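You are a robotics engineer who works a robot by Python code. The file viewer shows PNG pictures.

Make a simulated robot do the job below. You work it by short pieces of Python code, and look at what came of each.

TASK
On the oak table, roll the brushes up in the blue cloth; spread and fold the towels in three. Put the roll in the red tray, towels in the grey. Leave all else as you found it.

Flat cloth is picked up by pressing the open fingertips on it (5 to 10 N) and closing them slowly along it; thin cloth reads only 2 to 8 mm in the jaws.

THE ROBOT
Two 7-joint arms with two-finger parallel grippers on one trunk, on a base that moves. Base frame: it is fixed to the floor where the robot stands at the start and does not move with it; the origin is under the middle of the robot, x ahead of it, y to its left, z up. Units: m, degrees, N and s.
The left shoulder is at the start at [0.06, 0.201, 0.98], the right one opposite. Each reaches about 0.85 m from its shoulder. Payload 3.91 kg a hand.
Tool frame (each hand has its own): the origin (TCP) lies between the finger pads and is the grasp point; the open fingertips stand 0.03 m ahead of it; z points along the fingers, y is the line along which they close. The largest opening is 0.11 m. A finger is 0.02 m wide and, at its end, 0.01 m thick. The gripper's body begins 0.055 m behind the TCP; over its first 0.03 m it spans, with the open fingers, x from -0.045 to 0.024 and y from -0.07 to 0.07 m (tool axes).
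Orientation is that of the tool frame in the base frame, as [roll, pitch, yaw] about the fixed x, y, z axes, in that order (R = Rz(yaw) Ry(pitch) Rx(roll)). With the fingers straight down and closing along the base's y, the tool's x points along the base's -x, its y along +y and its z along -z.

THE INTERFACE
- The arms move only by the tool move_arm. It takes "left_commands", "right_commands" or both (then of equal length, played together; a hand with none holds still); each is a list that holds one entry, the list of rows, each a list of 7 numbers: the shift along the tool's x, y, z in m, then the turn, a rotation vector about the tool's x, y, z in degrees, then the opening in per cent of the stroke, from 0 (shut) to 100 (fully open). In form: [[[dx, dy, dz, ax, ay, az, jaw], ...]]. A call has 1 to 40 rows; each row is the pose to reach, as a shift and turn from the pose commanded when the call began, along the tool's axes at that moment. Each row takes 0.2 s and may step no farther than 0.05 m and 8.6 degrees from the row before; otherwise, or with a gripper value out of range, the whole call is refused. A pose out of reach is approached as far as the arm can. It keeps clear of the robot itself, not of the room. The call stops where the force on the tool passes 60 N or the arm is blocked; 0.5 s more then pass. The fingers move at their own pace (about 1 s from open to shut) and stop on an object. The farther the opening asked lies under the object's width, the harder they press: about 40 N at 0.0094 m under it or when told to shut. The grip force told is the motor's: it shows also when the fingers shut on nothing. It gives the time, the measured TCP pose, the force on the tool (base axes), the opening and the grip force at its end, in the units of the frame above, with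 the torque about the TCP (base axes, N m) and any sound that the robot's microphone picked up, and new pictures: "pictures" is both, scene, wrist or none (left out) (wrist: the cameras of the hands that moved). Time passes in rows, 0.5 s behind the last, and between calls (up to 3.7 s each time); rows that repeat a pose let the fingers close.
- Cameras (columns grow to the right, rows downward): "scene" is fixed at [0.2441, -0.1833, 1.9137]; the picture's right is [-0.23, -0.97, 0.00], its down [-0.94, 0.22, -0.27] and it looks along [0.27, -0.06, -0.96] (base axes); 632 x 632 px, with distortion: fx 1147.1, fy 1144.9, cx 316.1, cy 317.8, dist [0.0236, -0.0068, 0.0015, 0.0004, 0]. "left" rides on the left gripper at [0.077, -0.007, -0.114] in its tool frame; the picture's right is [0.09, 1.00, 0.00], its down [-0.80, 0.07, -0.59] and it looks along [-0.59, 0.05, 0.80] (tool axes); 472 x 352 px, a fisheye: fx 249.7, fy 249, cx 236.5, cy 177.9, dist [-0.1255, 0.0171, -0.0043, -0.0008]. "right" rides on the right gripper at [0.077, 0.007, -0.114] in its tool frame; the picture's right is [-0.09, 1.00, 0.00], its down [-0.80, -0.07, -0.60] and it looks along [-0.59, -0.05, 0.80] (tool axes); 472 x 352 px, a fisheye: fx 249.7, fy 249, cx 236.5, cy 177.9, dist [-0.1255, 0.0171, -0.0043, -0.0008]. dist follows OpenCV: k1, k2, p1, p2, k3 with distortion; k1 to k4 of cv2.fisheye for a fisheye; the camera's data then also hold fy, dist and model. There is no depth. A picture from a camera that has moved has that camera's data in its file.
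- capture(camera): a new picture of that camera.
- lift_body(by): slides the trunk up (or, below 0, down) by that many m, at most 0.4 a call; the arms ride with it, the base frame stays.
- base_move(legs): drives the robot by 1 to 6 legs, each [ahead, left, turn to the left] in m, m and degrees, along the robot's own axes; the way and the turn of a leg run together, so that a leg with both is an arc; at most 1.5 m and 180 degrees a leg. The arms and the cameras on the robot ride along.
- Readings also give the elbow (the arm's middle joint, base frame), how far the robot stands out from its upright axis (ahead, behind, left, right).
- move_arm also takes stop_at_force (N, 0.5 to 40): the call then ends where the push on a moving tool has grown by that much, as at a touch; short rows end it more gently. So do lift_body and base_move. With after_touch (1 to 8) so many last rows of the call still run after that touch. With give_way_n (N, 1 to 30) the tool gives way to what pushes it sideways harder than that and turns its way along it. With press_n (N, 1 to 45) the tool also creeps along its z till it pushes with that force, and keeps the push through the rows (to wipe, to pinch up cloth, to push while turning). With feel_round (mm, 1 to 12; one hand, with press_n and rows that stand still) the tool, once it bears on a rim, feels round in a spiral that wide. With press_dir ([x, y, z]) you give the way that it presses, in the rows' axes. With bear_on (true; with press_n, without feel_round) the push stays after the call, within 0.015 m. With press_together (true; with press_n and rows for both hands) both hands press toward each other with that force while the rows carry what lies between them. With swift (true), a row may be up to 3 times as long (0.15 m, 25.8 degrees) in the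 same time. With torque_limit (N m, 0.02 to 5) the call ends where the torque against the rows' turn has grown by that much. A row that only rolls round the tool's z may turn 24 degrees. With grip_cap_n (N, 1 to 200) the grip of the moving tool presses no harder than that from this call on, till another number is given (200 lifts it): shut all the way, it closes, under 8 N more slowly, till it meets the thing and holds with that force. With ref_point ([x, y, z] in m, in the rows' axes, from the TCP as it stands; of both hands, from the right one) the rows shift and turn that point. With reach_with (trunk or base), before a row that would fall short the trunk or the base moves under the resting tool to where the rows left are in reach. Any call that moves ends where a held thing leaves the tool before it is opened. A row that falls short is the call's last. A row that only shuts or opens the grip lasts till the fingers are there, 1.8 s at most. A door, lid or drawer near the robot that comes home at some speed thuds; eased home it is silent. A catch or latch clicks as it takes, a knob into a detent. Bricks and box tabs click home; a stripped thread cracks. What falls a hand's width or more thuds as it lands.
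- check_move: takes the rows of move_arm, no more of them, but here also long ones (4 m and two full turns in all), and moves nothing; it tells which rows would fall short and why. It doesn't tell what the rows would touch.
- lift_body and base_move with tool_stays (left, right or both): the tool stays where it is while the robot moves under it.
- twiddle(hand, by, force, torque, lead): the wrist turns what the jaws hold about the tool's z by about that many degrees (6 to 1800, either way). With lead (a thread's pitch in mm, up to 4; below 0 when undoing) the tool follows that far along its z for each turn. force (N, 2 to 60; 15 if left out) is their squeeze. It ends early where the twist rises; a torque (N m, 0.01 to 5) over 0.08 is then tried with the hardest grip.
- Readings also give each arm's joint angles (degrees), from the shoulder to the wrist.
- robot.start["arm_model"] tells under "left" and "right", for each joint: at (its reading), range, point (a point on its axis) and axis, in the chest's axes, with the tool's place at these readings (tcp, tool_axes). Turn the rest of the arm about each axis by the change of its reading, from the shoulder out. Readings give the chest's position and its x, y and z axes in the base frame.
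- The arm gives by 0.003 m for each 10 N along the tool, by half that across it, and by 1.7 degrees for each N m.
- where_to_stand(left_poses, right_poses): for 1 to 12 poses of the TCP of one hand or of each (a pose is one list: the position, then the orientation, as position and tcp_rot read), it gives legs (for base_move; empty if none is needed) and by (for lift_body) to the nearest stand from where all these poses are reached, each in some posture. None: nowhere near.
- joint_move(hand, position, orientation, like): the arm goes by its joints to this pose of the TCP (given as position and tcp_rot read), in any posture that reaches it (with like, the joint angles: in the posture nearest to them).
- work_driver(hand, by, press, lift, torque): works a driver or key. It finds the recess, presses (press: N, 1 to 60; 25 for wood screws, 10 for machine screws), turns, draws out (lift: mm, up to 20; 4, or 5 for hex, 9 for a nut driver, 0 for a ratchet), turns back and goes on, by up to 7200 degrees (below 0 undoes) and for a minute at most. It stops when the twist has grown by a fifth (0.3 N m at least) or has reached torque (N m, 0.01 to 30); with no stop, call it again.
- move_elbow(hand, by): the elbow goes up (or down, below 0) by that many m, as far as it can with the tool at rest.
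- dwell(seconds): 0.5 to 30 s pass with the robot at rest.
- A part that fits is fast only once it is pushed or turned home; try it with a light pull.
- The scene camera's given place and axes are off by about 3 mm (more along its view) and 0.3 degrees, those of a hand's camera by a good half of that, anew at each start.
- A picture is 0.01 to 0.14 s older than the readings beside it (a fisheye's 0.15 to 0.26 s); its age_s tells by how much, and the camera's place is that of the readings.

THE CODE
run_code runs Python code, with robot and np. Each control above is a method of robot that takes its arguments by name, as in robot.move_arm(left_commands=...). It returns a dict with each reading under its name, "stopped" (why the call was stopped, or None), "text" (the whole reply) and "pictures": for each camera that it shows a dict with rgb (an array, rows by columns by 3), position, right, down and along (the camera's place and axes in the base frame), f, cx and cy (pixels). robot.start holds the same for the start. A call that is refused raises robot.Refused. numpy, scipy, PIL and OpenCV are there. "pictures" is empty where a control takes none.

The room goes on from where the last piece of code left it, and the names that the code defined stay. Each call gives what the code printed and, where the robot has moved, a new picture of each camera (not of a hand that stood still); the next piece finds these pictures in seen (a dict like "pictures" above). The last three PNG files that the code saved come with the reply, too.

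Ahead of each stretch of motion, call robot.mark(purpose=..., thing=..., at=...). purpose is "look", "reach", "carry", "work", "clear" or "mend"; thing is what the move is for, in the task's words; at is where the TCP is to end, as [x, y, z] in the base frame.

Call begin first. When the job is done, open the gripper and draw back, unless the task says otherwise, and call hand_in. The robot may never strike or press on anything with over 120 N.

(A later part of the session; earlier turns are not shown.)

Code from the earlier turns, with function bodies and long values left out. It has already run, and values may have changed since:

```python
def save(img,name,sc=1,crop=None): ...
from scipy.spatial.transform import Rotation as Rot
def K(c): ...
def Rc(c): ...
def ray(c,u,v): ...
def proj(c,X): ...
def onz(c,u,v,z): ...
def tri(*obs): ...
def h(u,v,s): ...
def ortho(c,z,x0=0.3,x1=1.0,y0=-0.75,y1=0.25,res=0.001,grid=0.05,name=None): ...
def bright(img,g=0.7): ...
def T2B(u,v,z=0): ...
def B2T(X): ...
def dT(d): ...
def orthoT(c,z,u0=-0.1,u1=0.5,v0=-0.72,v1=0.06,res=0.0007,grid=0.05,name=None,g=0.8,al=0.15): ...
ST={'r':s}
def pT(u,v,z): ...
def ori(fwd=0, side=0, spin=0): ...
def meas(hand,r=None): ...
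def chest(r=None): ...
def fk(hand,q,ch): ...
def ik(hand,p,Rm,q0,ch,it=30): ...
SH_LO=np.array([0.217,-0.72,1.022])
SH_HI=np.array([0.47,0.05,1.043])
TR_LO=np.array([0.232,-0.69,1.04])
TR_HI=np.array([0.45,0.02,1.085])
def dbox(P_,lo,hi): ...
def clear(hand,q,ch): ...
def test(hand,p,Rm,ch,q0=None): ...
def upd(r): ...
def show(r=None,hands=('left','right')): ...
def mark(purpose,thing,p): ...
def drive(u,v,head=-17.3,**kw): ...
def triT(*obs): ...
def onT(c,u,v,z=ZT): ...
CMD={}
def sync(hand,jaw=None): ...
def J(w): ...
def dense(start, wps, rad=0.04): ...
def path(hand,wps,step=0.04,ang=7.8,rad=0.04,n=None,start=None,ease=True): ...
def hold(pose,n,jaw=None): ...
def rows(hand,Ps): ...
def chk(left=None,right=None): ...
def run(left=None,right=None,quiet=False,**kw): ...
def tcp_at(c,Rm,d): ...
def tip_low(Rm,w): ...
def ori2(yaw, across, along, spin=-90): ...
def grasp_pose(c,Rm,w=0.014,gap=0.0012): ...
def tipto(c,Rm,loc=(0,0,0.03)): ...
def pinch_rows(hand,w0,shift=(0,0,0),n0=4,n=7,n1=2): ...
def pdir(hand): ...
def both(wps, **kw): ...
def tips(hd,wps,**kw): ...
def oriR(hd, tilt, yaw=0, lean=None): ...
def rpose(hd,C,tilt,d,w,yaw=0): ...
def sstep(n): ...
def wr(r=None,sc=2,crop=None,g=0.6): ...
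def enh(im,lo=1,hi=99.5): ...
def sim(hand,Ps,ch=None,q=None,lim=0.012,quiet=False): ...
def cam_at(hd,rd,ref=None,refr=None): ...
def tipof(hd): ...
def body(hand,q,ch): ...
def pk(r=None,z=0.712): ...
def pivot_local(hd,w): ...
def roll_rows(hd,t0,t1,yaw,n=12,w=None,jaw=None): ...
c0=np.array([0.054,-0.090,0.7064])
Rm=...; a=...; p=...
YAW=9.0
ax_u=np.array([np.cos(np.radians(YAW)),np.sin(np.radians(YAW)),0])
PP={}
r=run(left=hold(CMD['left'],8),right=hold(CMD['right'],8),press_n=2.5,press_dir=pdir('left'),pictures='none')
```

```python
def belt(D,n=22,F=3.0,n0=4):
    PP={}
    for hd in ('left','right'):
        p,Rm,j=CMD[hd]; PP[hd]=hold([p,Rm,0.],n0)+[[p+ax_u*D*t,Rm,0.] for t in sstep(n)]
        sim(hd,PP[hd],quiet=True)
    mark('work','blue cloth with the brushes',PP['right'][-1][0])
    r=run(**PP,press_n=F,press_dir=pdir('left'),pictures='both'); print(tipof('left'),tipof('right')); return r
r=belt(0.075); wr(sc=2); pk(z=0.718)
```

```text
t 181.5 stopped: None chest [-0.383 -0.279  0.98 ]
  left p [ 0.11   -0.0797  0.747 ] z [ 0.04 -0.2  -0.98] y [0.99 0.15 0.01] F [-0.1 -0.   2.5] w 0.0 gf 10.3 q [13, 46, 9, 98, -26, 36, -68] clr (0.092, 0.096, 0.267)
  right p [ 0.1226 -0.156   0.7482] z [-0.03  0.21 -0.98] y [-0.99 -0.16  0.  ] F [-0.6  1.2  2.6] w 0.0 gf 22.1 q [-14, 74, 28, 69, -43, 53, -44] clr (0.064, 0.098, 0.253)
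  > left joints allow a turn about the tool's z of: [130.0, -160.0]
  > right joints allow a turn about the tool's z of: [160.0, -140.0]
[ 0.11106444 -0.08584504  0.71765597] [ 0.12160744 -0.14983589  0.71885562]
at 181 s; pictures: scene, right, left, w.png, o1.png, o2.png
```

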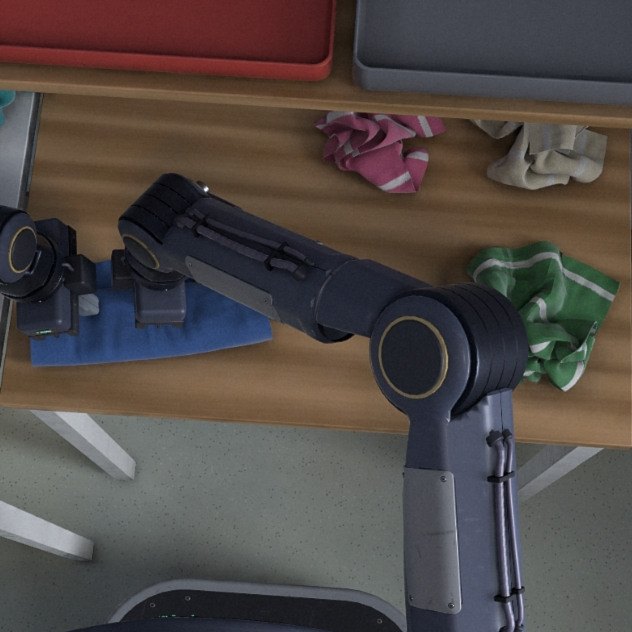

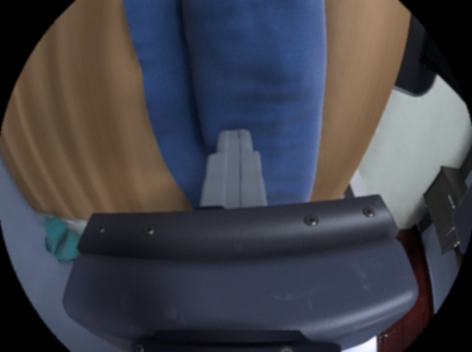

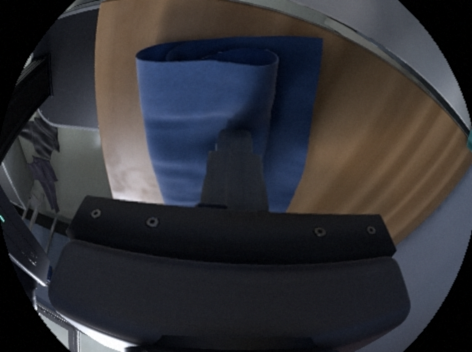

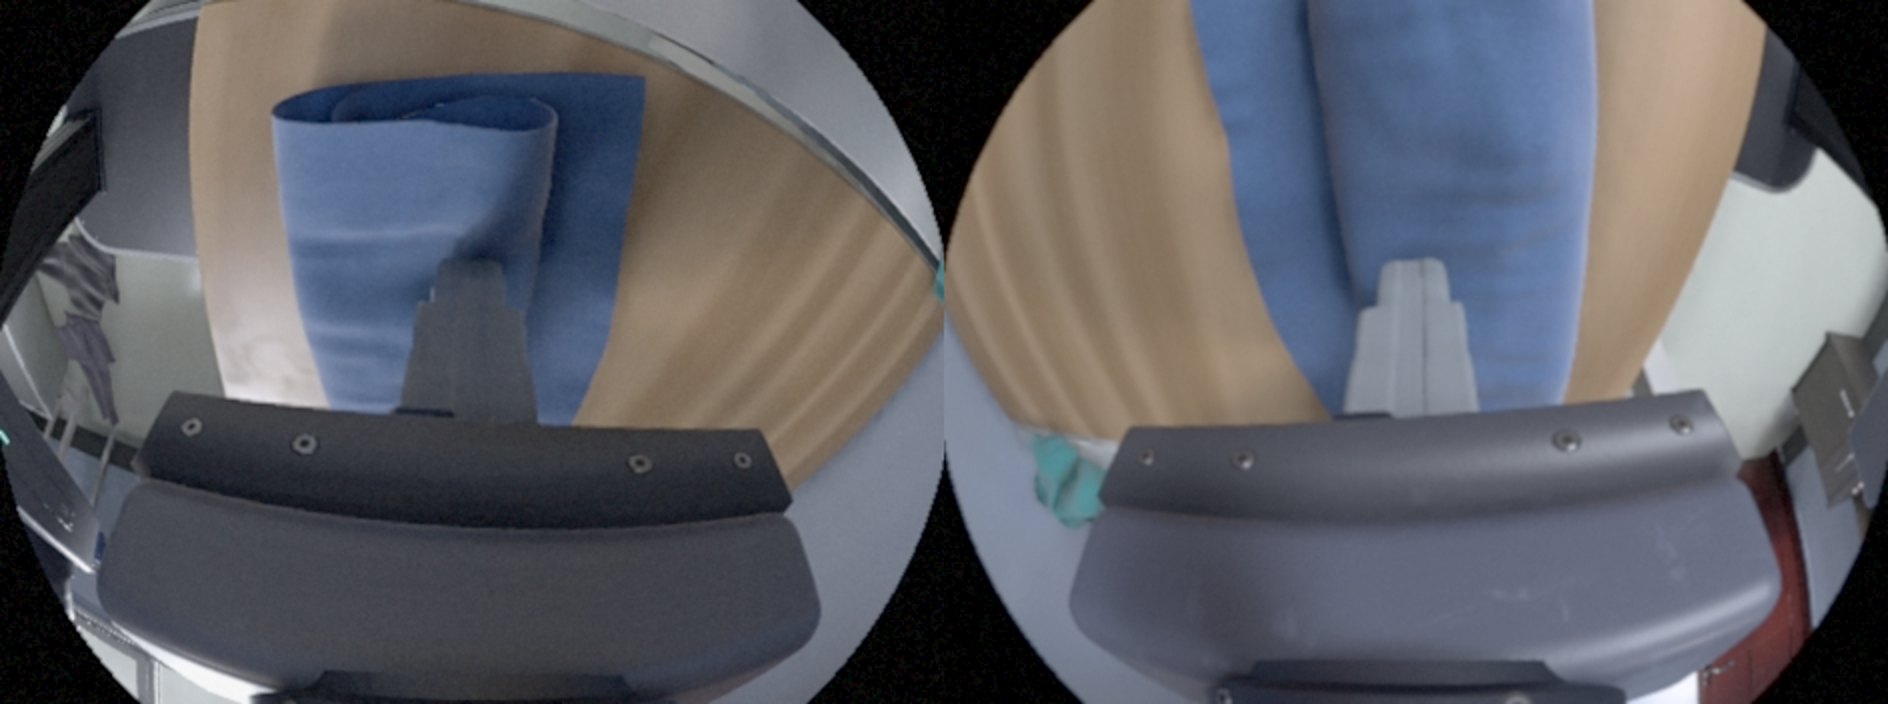

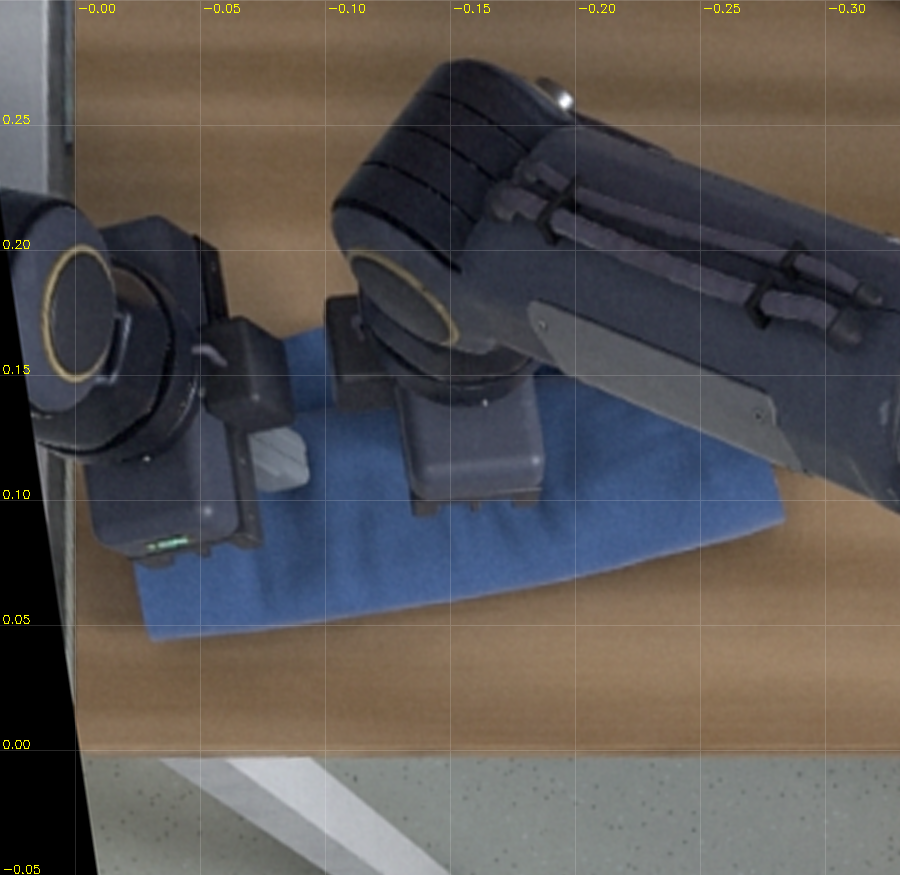

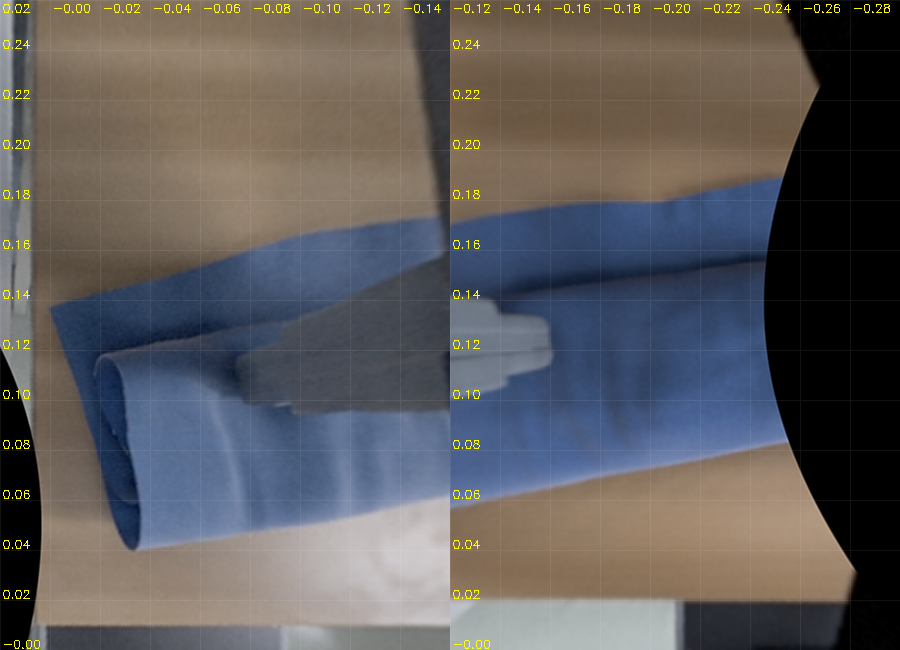

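```python
print(SH_LO,SH_HI,TR_LO,TR_HI, ax_u)
show(ST['r'],('left','right'))
```

```text
[ 0.217 -0.72   1.022] [0.47  0.05  1.043] [ 0.232 -0.69   1.04 ] [0.45  0.02  1.085] [0.98768834 0.15643447 0.        ]
t 181.5 stopped: None chest [-0.383 -0.279  0.98 ]
  left p [ 0.11   -0.0797  0.747 ] z [ 0.04 -0.2  -0.98] y [0.99 0.15 0.01] F [-0.1 -0.   2.5] w 0.0 gf 10.3 q [13, 46, 9, 98, -26, 36, -68] clr (0.092, 0.096, 0.267)
  right p [ 0.1226 -0.156   0.7482] z [-0.03  0.21 -0.98] y [-0.99 -0.16  0.  ] F [-0.6  1.2  2.6] w 0.0 gf 22.1 q [-14, 74, 28, 69, -43, 53, -44] clr (0.064, 0.098, 0.253)
  > left joints allow a turn about the tool's z of: [130.0, -160.0]
  > right joints allow a turn about the tool's z of: [160.0, -140.0]
at 181 s; pictures: none, as the robot has not moved
```

```python
C={}
for k in ('scene','left','right'):
    r=robot.capture(camera=k); C[k]=r['pictures'][k]
print(r['text'][:1500])
from PIL import Image
Image.fromarray(C['scene']['rgb']).resize((1264,1264),Image.BICUBIC).save('sc.png')
im=np.concatenate([C['left']['rgb'],C['right']['rgb']],1)
Image.fromarray(im).resize((im.shape[1]*2,im.shape[0]*2),Image.BICUBIC).save('wr.png')
```

```text
taken
at 181 s; pictures: sc.png, wr.png
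```

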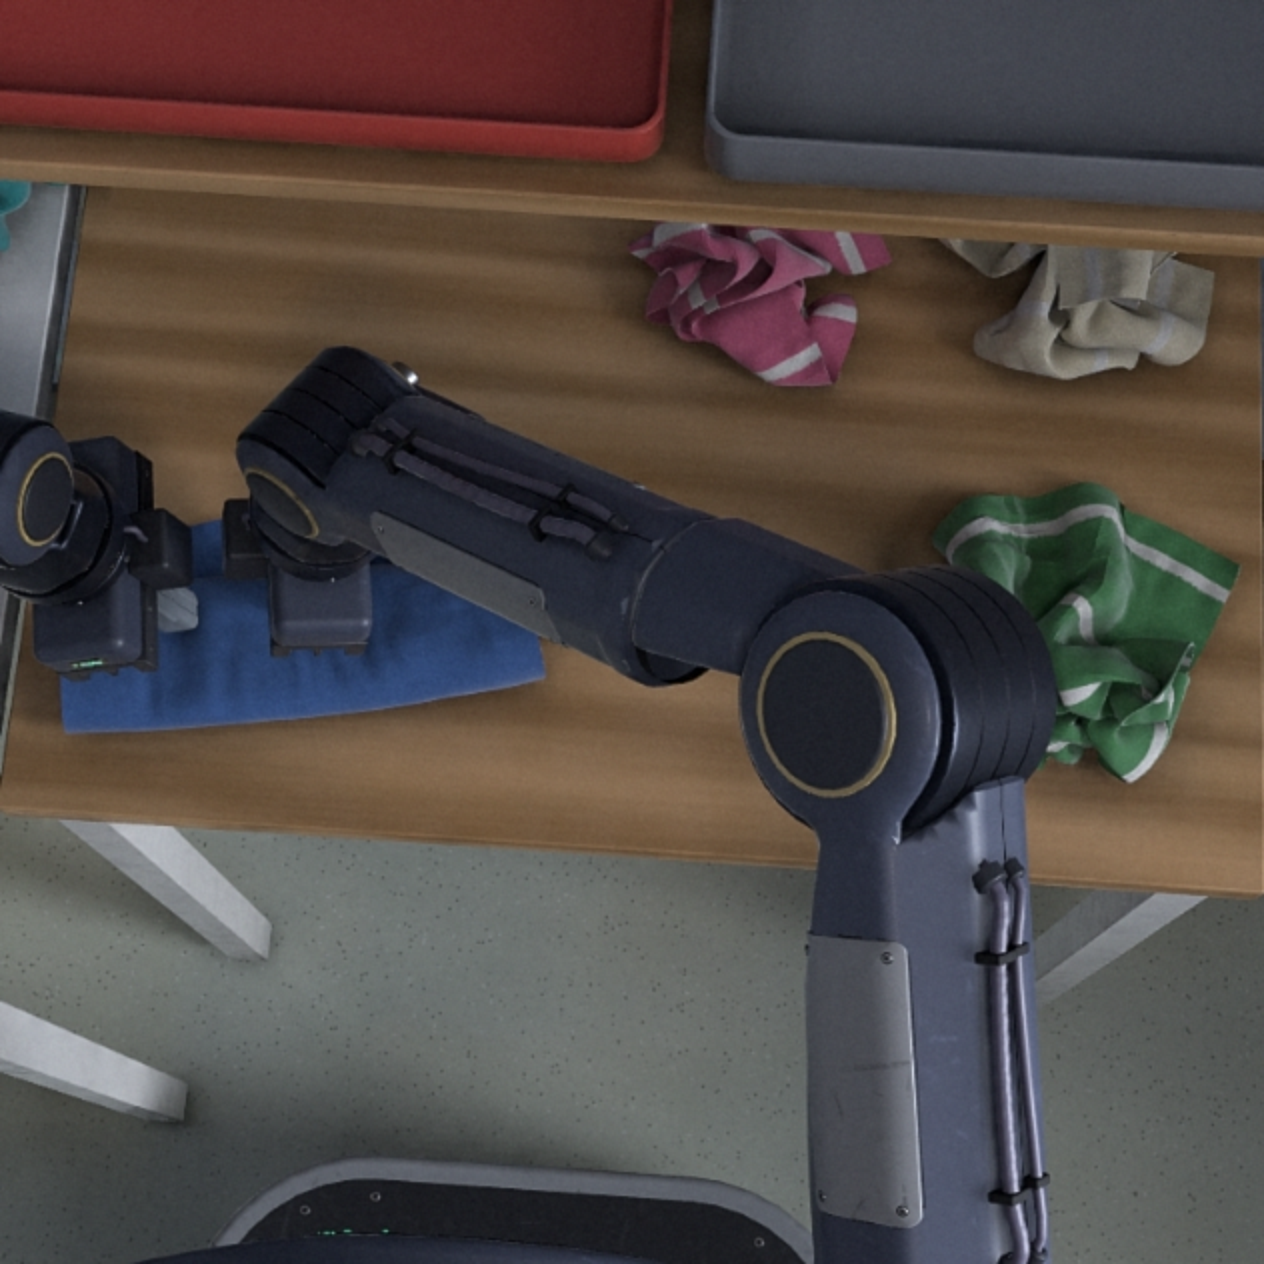

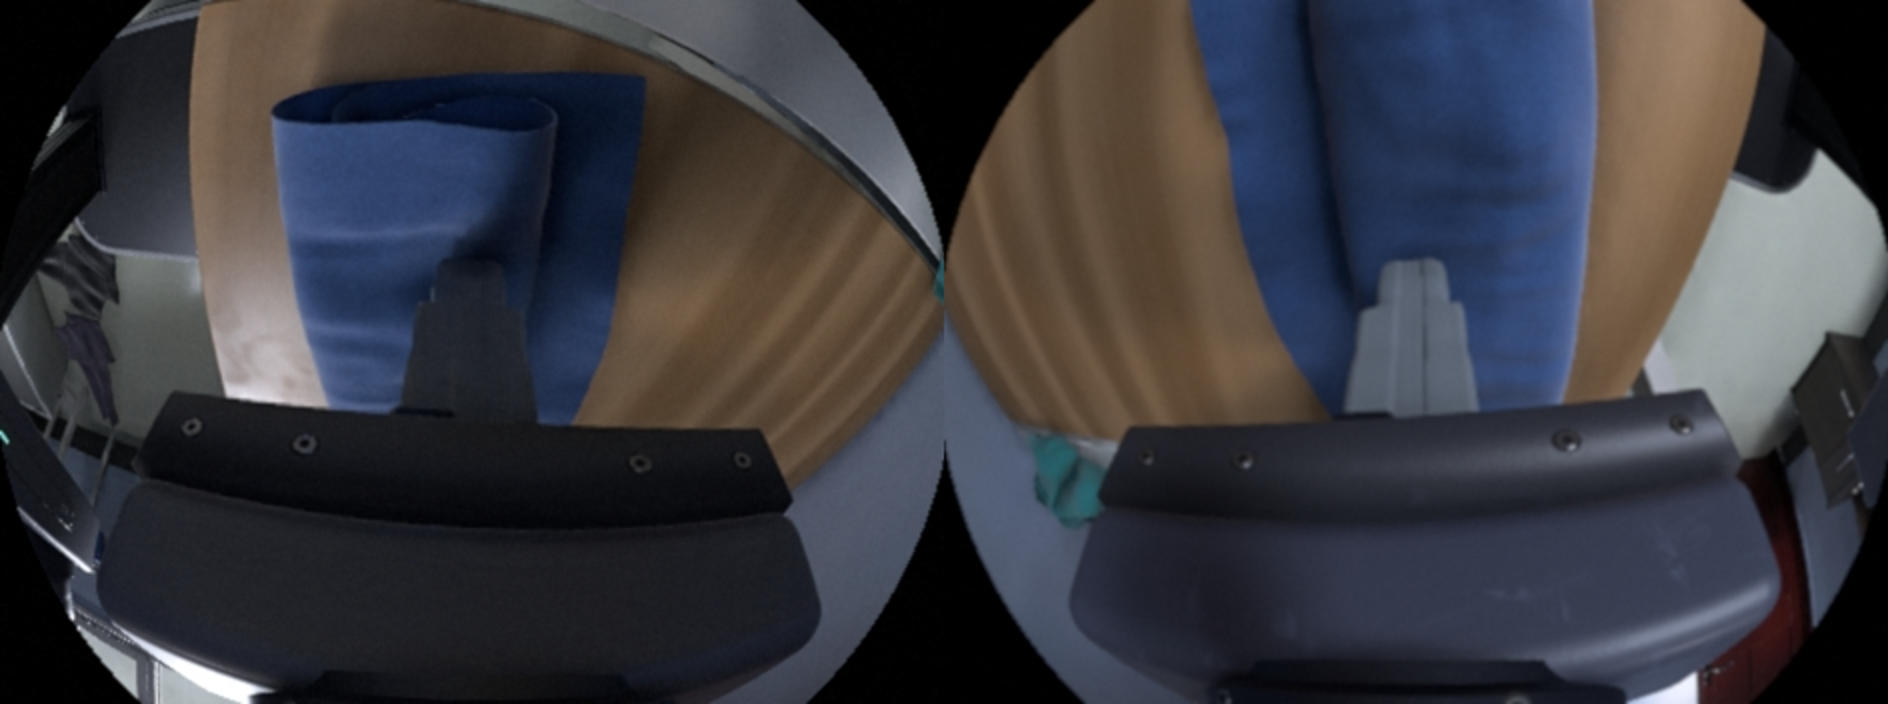

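```python
a=orthoT(C['left'],0.7013,u0=0.02,u1=0.22,v0=-0.14,v1=0.0,res=0.0003,grid=0.02,g=0.55,al=0.07)
b=orthoT(C['right'],0.7013,u0=0.02,u1=0.22,v0=-0.31,v1=-0.14,res=0.0003,grid=0.02,g=0.7,al=0.07)
Image.fromarray(np.hstack([a,b])).save('o1.png')
a=orthoT(C['left'],0.710,u0=0.02,u1=0.22,v0=-0.14,v1=0.0,res=0.0003,grid=0.02,g=0.55,al=0.07)
b=orthoT(C['right'],0.710,u0=0.02,u1=0.22,v0=-0.31,v1=-0.14,res=0.0003,grid=0.02,g=0.7,al=0.07)
Image.fromarray(np.hstack([a,b])).save('o2.png')
save(bright(C['left']['rgb'],0.5),'w.png',6,(125,20,335,110))
print(B2T(np.array(C['left']['position'])),B2T(np.array(C['right']['position'])))
```

```text
[0.08799599 0.01777178 0.8432    ] [ 0.13146001 -0.25494039  0.8437    ]
at 181 s; pictures: o1.png, o2.png, w.png
```

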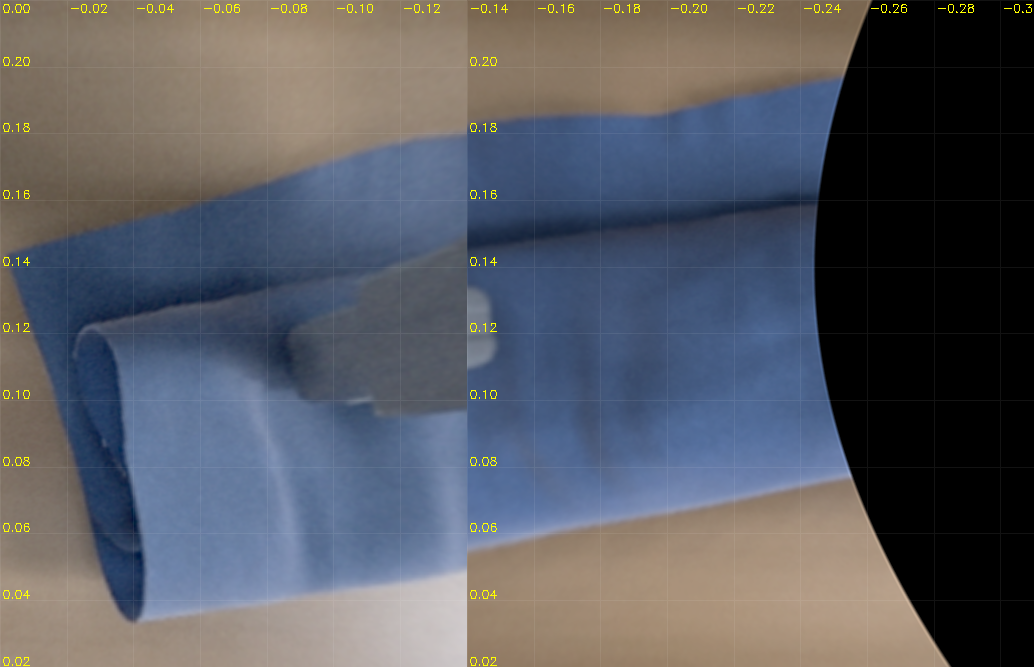

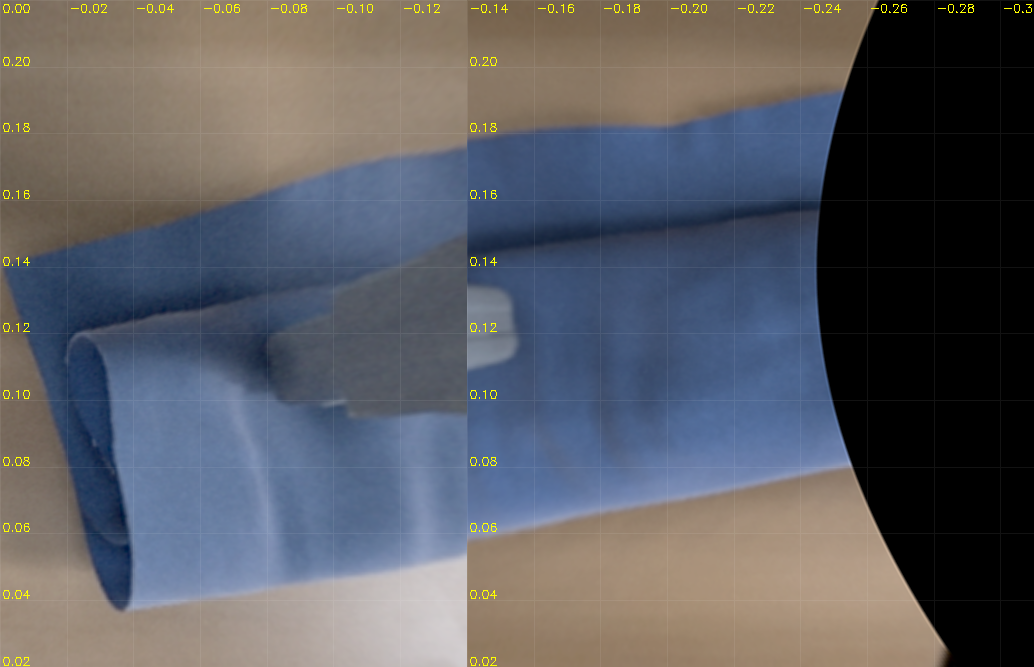

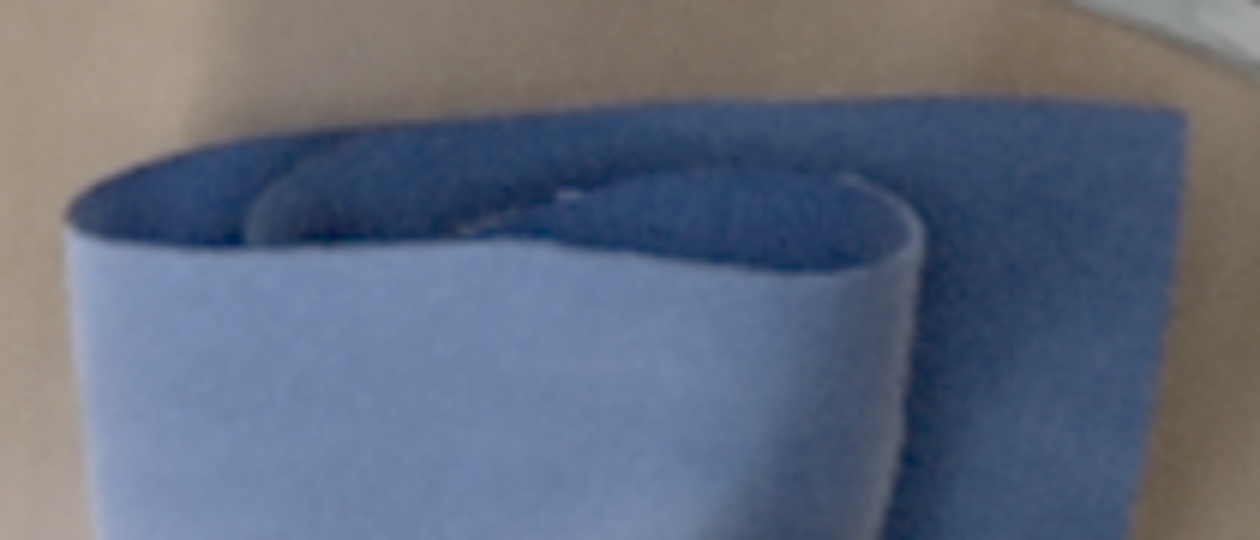

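```python
YAW=9.5; ax_u=np.array([np.cos(np.radians(YAW)),np.sin(np.radians(YAW)),0])
TG={'left':np.array([0.1485,-0.086,0]),'right':np.array([0.1665,-0.190,0])}
PP={}
for hd in ('left','right'):
    Rm=oriR(hd,-5,YAW,5); t0=tipof(hd)
    p=tipto(TG[hd],Rm); p[2]=0.7025-tip_low(Rm,0.0); tz=(p+Rm[:,2]*0.03)
    PP[hd]=tips(hd,[(t0+[0.002,0,0.014],CMD[hd][1],0.),([tz[0]+0.003,tz[1],0.732],Rm,0.),(tz,Rm,0.)],step=0.02,rad=0.012,n=9)
chk(**PP)
mark('reach','blue cloth with the brushes',PP['right'][-1][0])
r=run(**PP,pictures='both'); wr(r)
```

```text
sim left 9 rows; min clr shelf/table/wall [0.036 0.08  0.214] at [5 8 5] err 0.0001 q [7, 55, 6, 82, -26, 50, -65]
 sim right 9 rows; min clr shelf/table/wall [0.021 0.08  0.197] at [5 8 6] err 0.0002 q [-14, 81, 26, 52, -42, 68, -54]
 check: every row is in reach
t 183.6 stopped: None chest [-0.383 -0.279  0.98 ]
  left p [ 0.1507 -0.0819  0.7329] z [-0.07 -0.1  -0.99] y [ 0.98  0.17 -0.09] F [-0.3 -0.2  0.2] w 0.0 gf 9.9 q [8, 55, 6, 82, -27, 49, -64] clr (0.052, 0.08, 0.217)
  right p [ 0.1688 -0.1922  0.7327] z [-0.1   0.07 -0.99] y [-0.98 -0.16  0.08] F [-0.4  0.4  0.1] w 0.0 gf 21.7 q [-15, 80, 26, 53, -42, 67, -53] clr (0.041, 0.081, 0.201)
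  > left joints allow a turn about the tool's z of: [130.0, -170.0]
  > right joints allow a turn about the tool's z of: [170.0, -120.0]
at 184 s; pictures: scene, right, left, w.png
```

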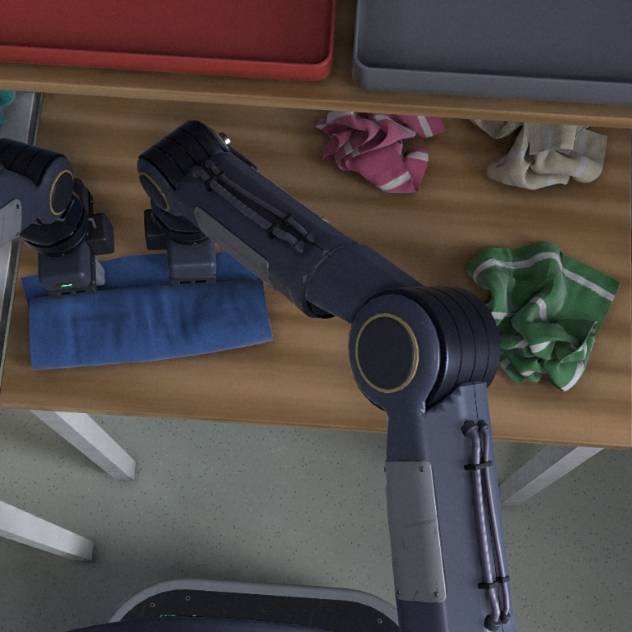

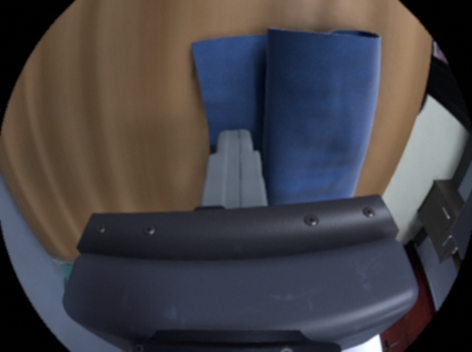

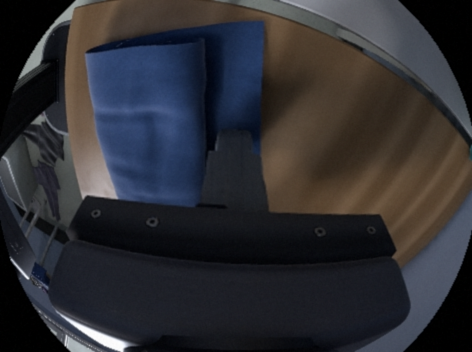

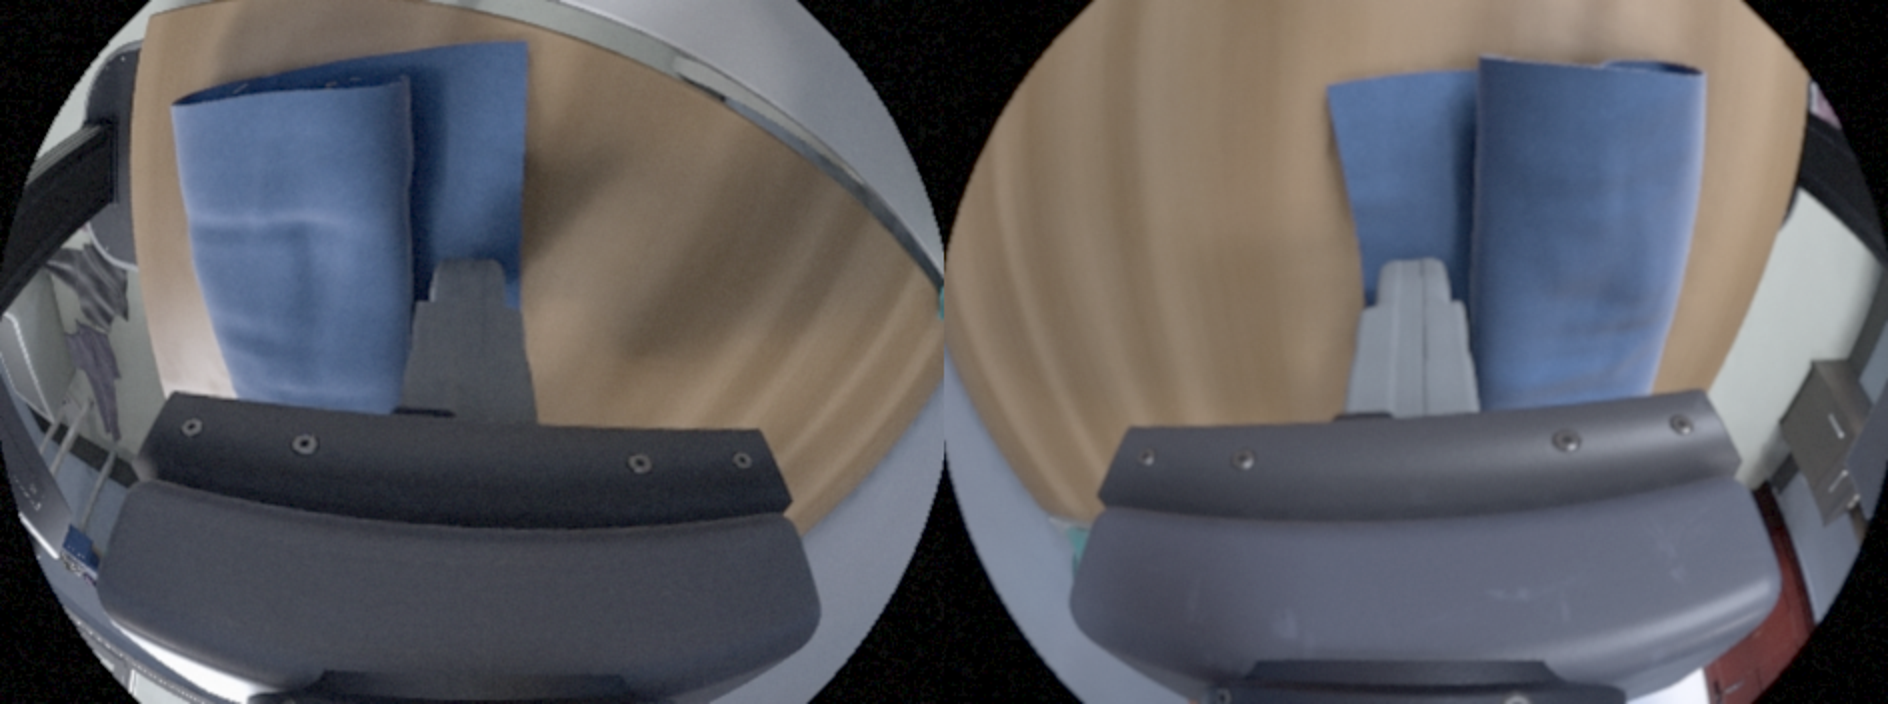

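```python
PP={}
for hd in ('left','right'):
    p,Rm,j=CMD[hd]; PP[hd]=hold([p,Rm,0.],5)
mark('work','blue cloth with the brushes',CMD['right'][0]-ax_u*0.025)
r=run(**PP,press_n=5,press_dir=pdir('left'),pictures='none')
for hd in ('left','right'): print(hd,CMD[hd][0],CMD[hd][0][2]+tip_low(CMD[hd][1],0))
def cinch_rows(hd,w0,w1,dt,n=14):
    p,Rm,j=CMD[hd]; sg=np.sign(Rm[:,1]@ax_u)   # far finger side
    loc=lambda w: np.array([0,sg*(w/2+0.008),0.03]); Pv=p+Rm@loc(w0); ax=np.array([-ax_u[1],ax_u[0],0]); out=[]
    ts=sstep(n); tj=np.r_[ts[1:],1.0]
    for t,t2 in zip(ts,tj):
        Rk=Rot.from_rotvec(ax*np.radians(-dt*t)).as_matrix()@Rm
        out.append([Pv-Rk@loc(w0+(w1-w0)*t),Rk,J(w0+(w1-w0)*t2)])
    return out
```

```text
t 184.8 stopped: None chest [-0.384 -0.279  0.981]
  left p [ 0.1506 -0.0827  0.7321] z [-0.07 -0.1  -0.99] y [ 0.98  0.17 -0.08] F [-1.   0.5  5.7] w 0.0 gf 10.4 q [8, 55, 6, 82, -27, 49, -64] clr (0.053, 0.079, 0.218)
  right p [ 0.1689 -0.1923  0.7322] z [-0.09  0.07 -0.99] y [-0.98 -0.16  0.08] F [-1.6  0.7  6.2] w 0.0 gf 22.1 q [-15, 81, 26, 53, -42, 67, -53] clr (0.042, 0.08, 0.201)
  > left joints allow a turn about the tool's z of: [130.0, -170.0]
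  > right joints allow a turn about the tool's z of: [170.0, -120.0]
left [ 0.15068591 -0.08281907  0.73040453] 0.6989311128356305
right [ 0.16906952 -0.19230159  0.73038139] 0.6989340823608566
at 185 s; pictures: scene
```

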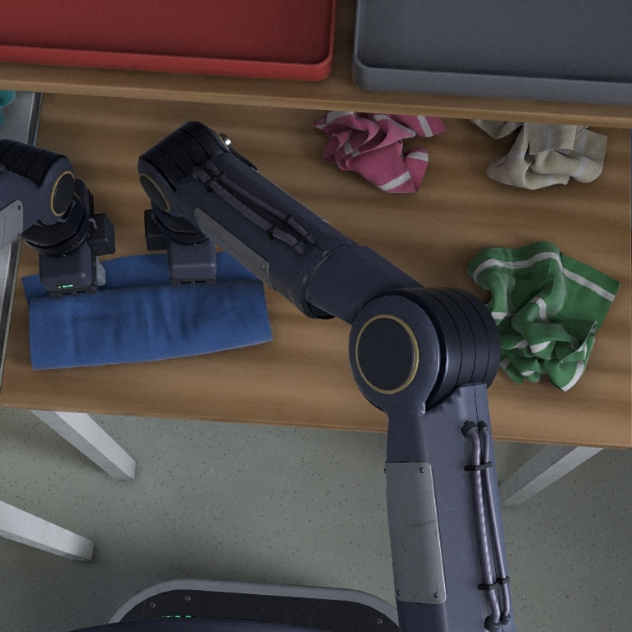

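```python
PP={hd:cinch_rows(hd,0.0,0.048,2.5,12) for hd in ('left','right')}
for hd in PP: sim(hd,PP[hd]); print(PP[hd][-1][0],PP[hd][-1][1][:,2])
r=run(**PP,pictures='both'); wr(r)
orthoT(r['pictures']['scene'],0.712,u0=-0.05,u1=0.25,v0=-0.33,v1=0.03,res=0.0004,name='o1.png')
```

```text
sim left 12 rows; min clr shelf/table/wall [0.055 0.077 0.217] at [0 0 0] err 0.0 q [6, 52, 5, 91, -29, 42, -61]
[ 0.12574204 -0.08707325  0.73109195] [-0.02466303 -0.0913118  -0.9955169 ]
 sim right 12 rows; min clr shelf/table/wall [0.044 0.078 0.201] at [0 0 0] err 0.0 q [-14, 76, 24, 64, -44, 60, -48]
[ 0.14408952 -0.19635216  0.73098058] [-0.04948016  0.07903252 -0.9956433 ]
t 187.6 stopped: None chest [-0.383 -0.279  0.981]
  left p [ 0.1263 -0.0877  0.7327] z [-0.02 -0.09 -1.  ] y [ 0.99  0.17 -0.03] F [ 1.  -0.5  4.9] w 0.0469 gf 0.0 q [6, 52, 4, 91, -29, 41, -61] clr (0.077, 0.084, 0.246)
  right p [ 0.1449 -0.1963  0.7327] z [-0.04  0.08 -1.  ] y [-0.99 -0.16  0.03] F [0.7 1.1 5.2] w 0.0462 gf 0.3 q [-14, 76, 24, 65, -44, 59, -48] clr (0.058, 0.085, 0.229)
  > left joints allow a turn about the tool's z of: [130.0, -170.0]
  > right joints allow a turn about the tool's z of: [170.0, -130.0]
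at 188 s; pictures: scene, right, left, w.png, o1.png
```

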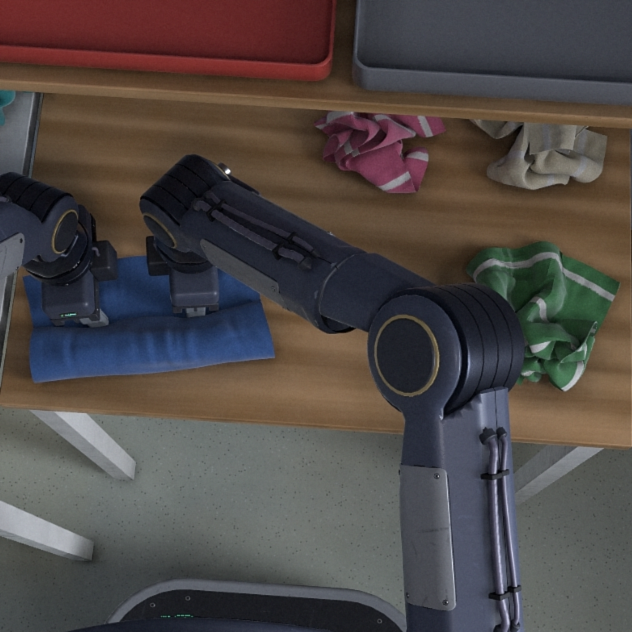

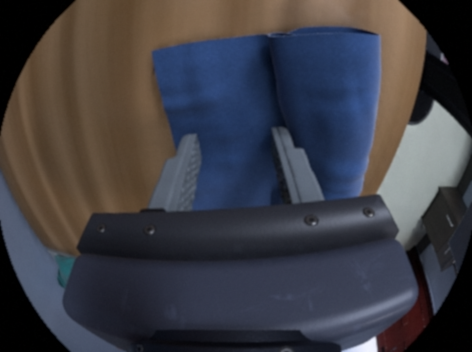

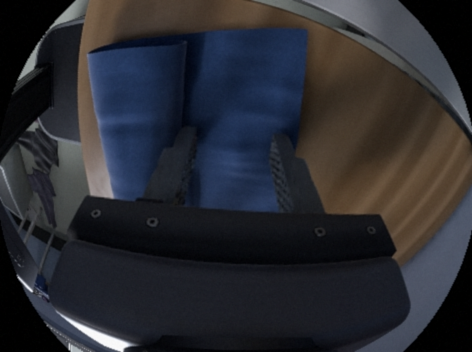

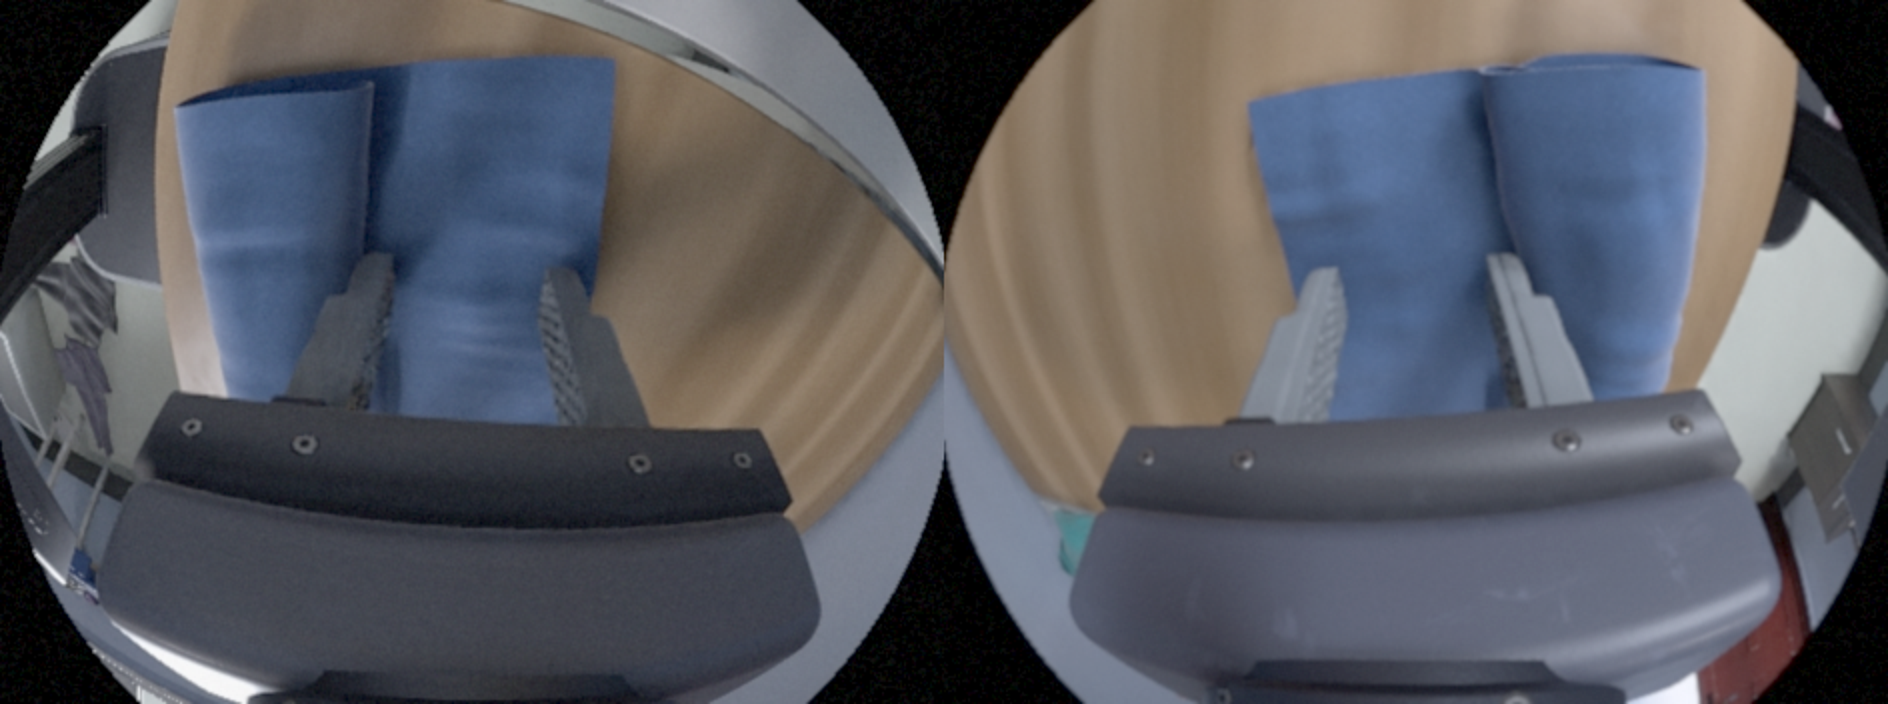

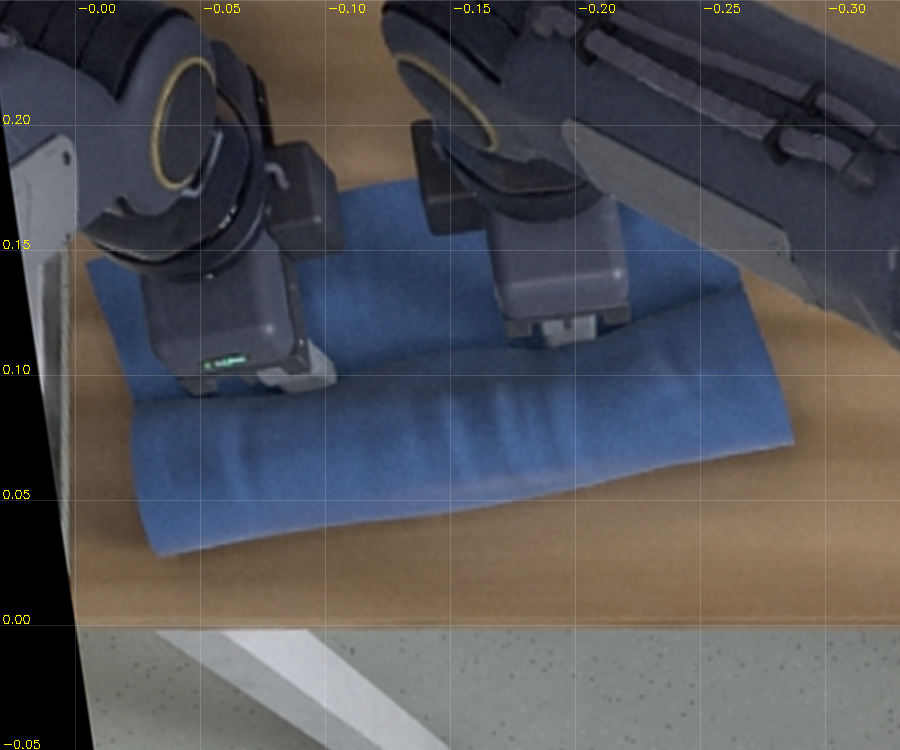

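```python
PP={}
TG={'left':np.array([0.149,-0.062,0.711]),'right':np.array([0.179,-0.222,0.711])}
for hd in ('left','right'):
    A=cinch_rows(hd,0.048,0.056,0.3,4); Rm=oriR(hd,-1,YAW+1,3)
    t1=A[-1][0]+A[-1][1][:,2]*0.03
    B=tips(hd,[(t1+ax_u*0.008+[0,0,0.012],A[-1][1],J(0.040)),(TG[hd],Rm,J(0.028))],step=0.02,rad=0.012,n=7,start=A[-1])
    PP[hd]=A+hold(A[-1],1)+B
chk(**PP)
mark('work','blue cloth with the brushes',PP['right'][-1][0])
r=run(**PP,pictures='both'); wr(r)
def pk2(r,z=0.7013,u0=0.0,u1=0.24):
    a=orthoT(r['pictures']['left'],z,u0=u0,u1=u1,v0=-0.14,v1=0.02,res=0.0003,grid=0.02,g=0.55,al=0.07)
    b=orthoT(r['pictures']['right'],z,u0=u0,u1=u1,v0=-0.31,v1=-0.14,res=0.0003,grid=0.02,g=0.7,al=0.07)
    Image.fromarray(np.hstack([a,b])).save('o2.png')
pk2(r)
orthoT(r['pictures']['scene'],0.712,u0=-0.05,u1=0.25,v0=-0.33,v1=0.03,res=0.0004,name='o1.png')
```

```text
sim left 12 rows; min clr shelf/table/wall [0.056 0.082 0.223] at [11  0 11] err 0.0001 q [7, 52, 4, 86, -29, 45, -63]
 sim right 12 rows; min clr shelf/table/wall [0.035 0.082 0.194] at [11  0 11] err 0.0002 q [-12, 76, 24, 58, -44, 64, -54]
 check: every row is in reach
t 190.8 stopped: None chest [-0.383 -0.279  0.98 ]
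  left p [ 0.1485 -0.0591  0.7395] z [-0.02 -0.06 -1.  ] y [ 0.98  0.18 -0.03] F [-0.4 -0.1  0.1] w 0.0288 gf 0.1 q [8, 52, 4, 86, -29, 46, -64] clr (0.057, 0.092, 0.224)
  right p [ 0.1788 -0.2237  0.7399] z [-0.04  0.05 -1.  ] y [-0.98 -0.19  0.03] F [-0.3  0.5  0. ] w 0.0282 gf 0.0 q [-12, 76, 24, 58, -44, 64, -55] clr (0.035, 0.092, 0.195)
  > left joints allow a turn about the tool's z of: [130.0, -290.0]
  > right joints allow a turn about the tool's z of: [260.0, -120.0]
at 191 s; pictures: scene, right, left, w.png, o2.png, o1.png
```

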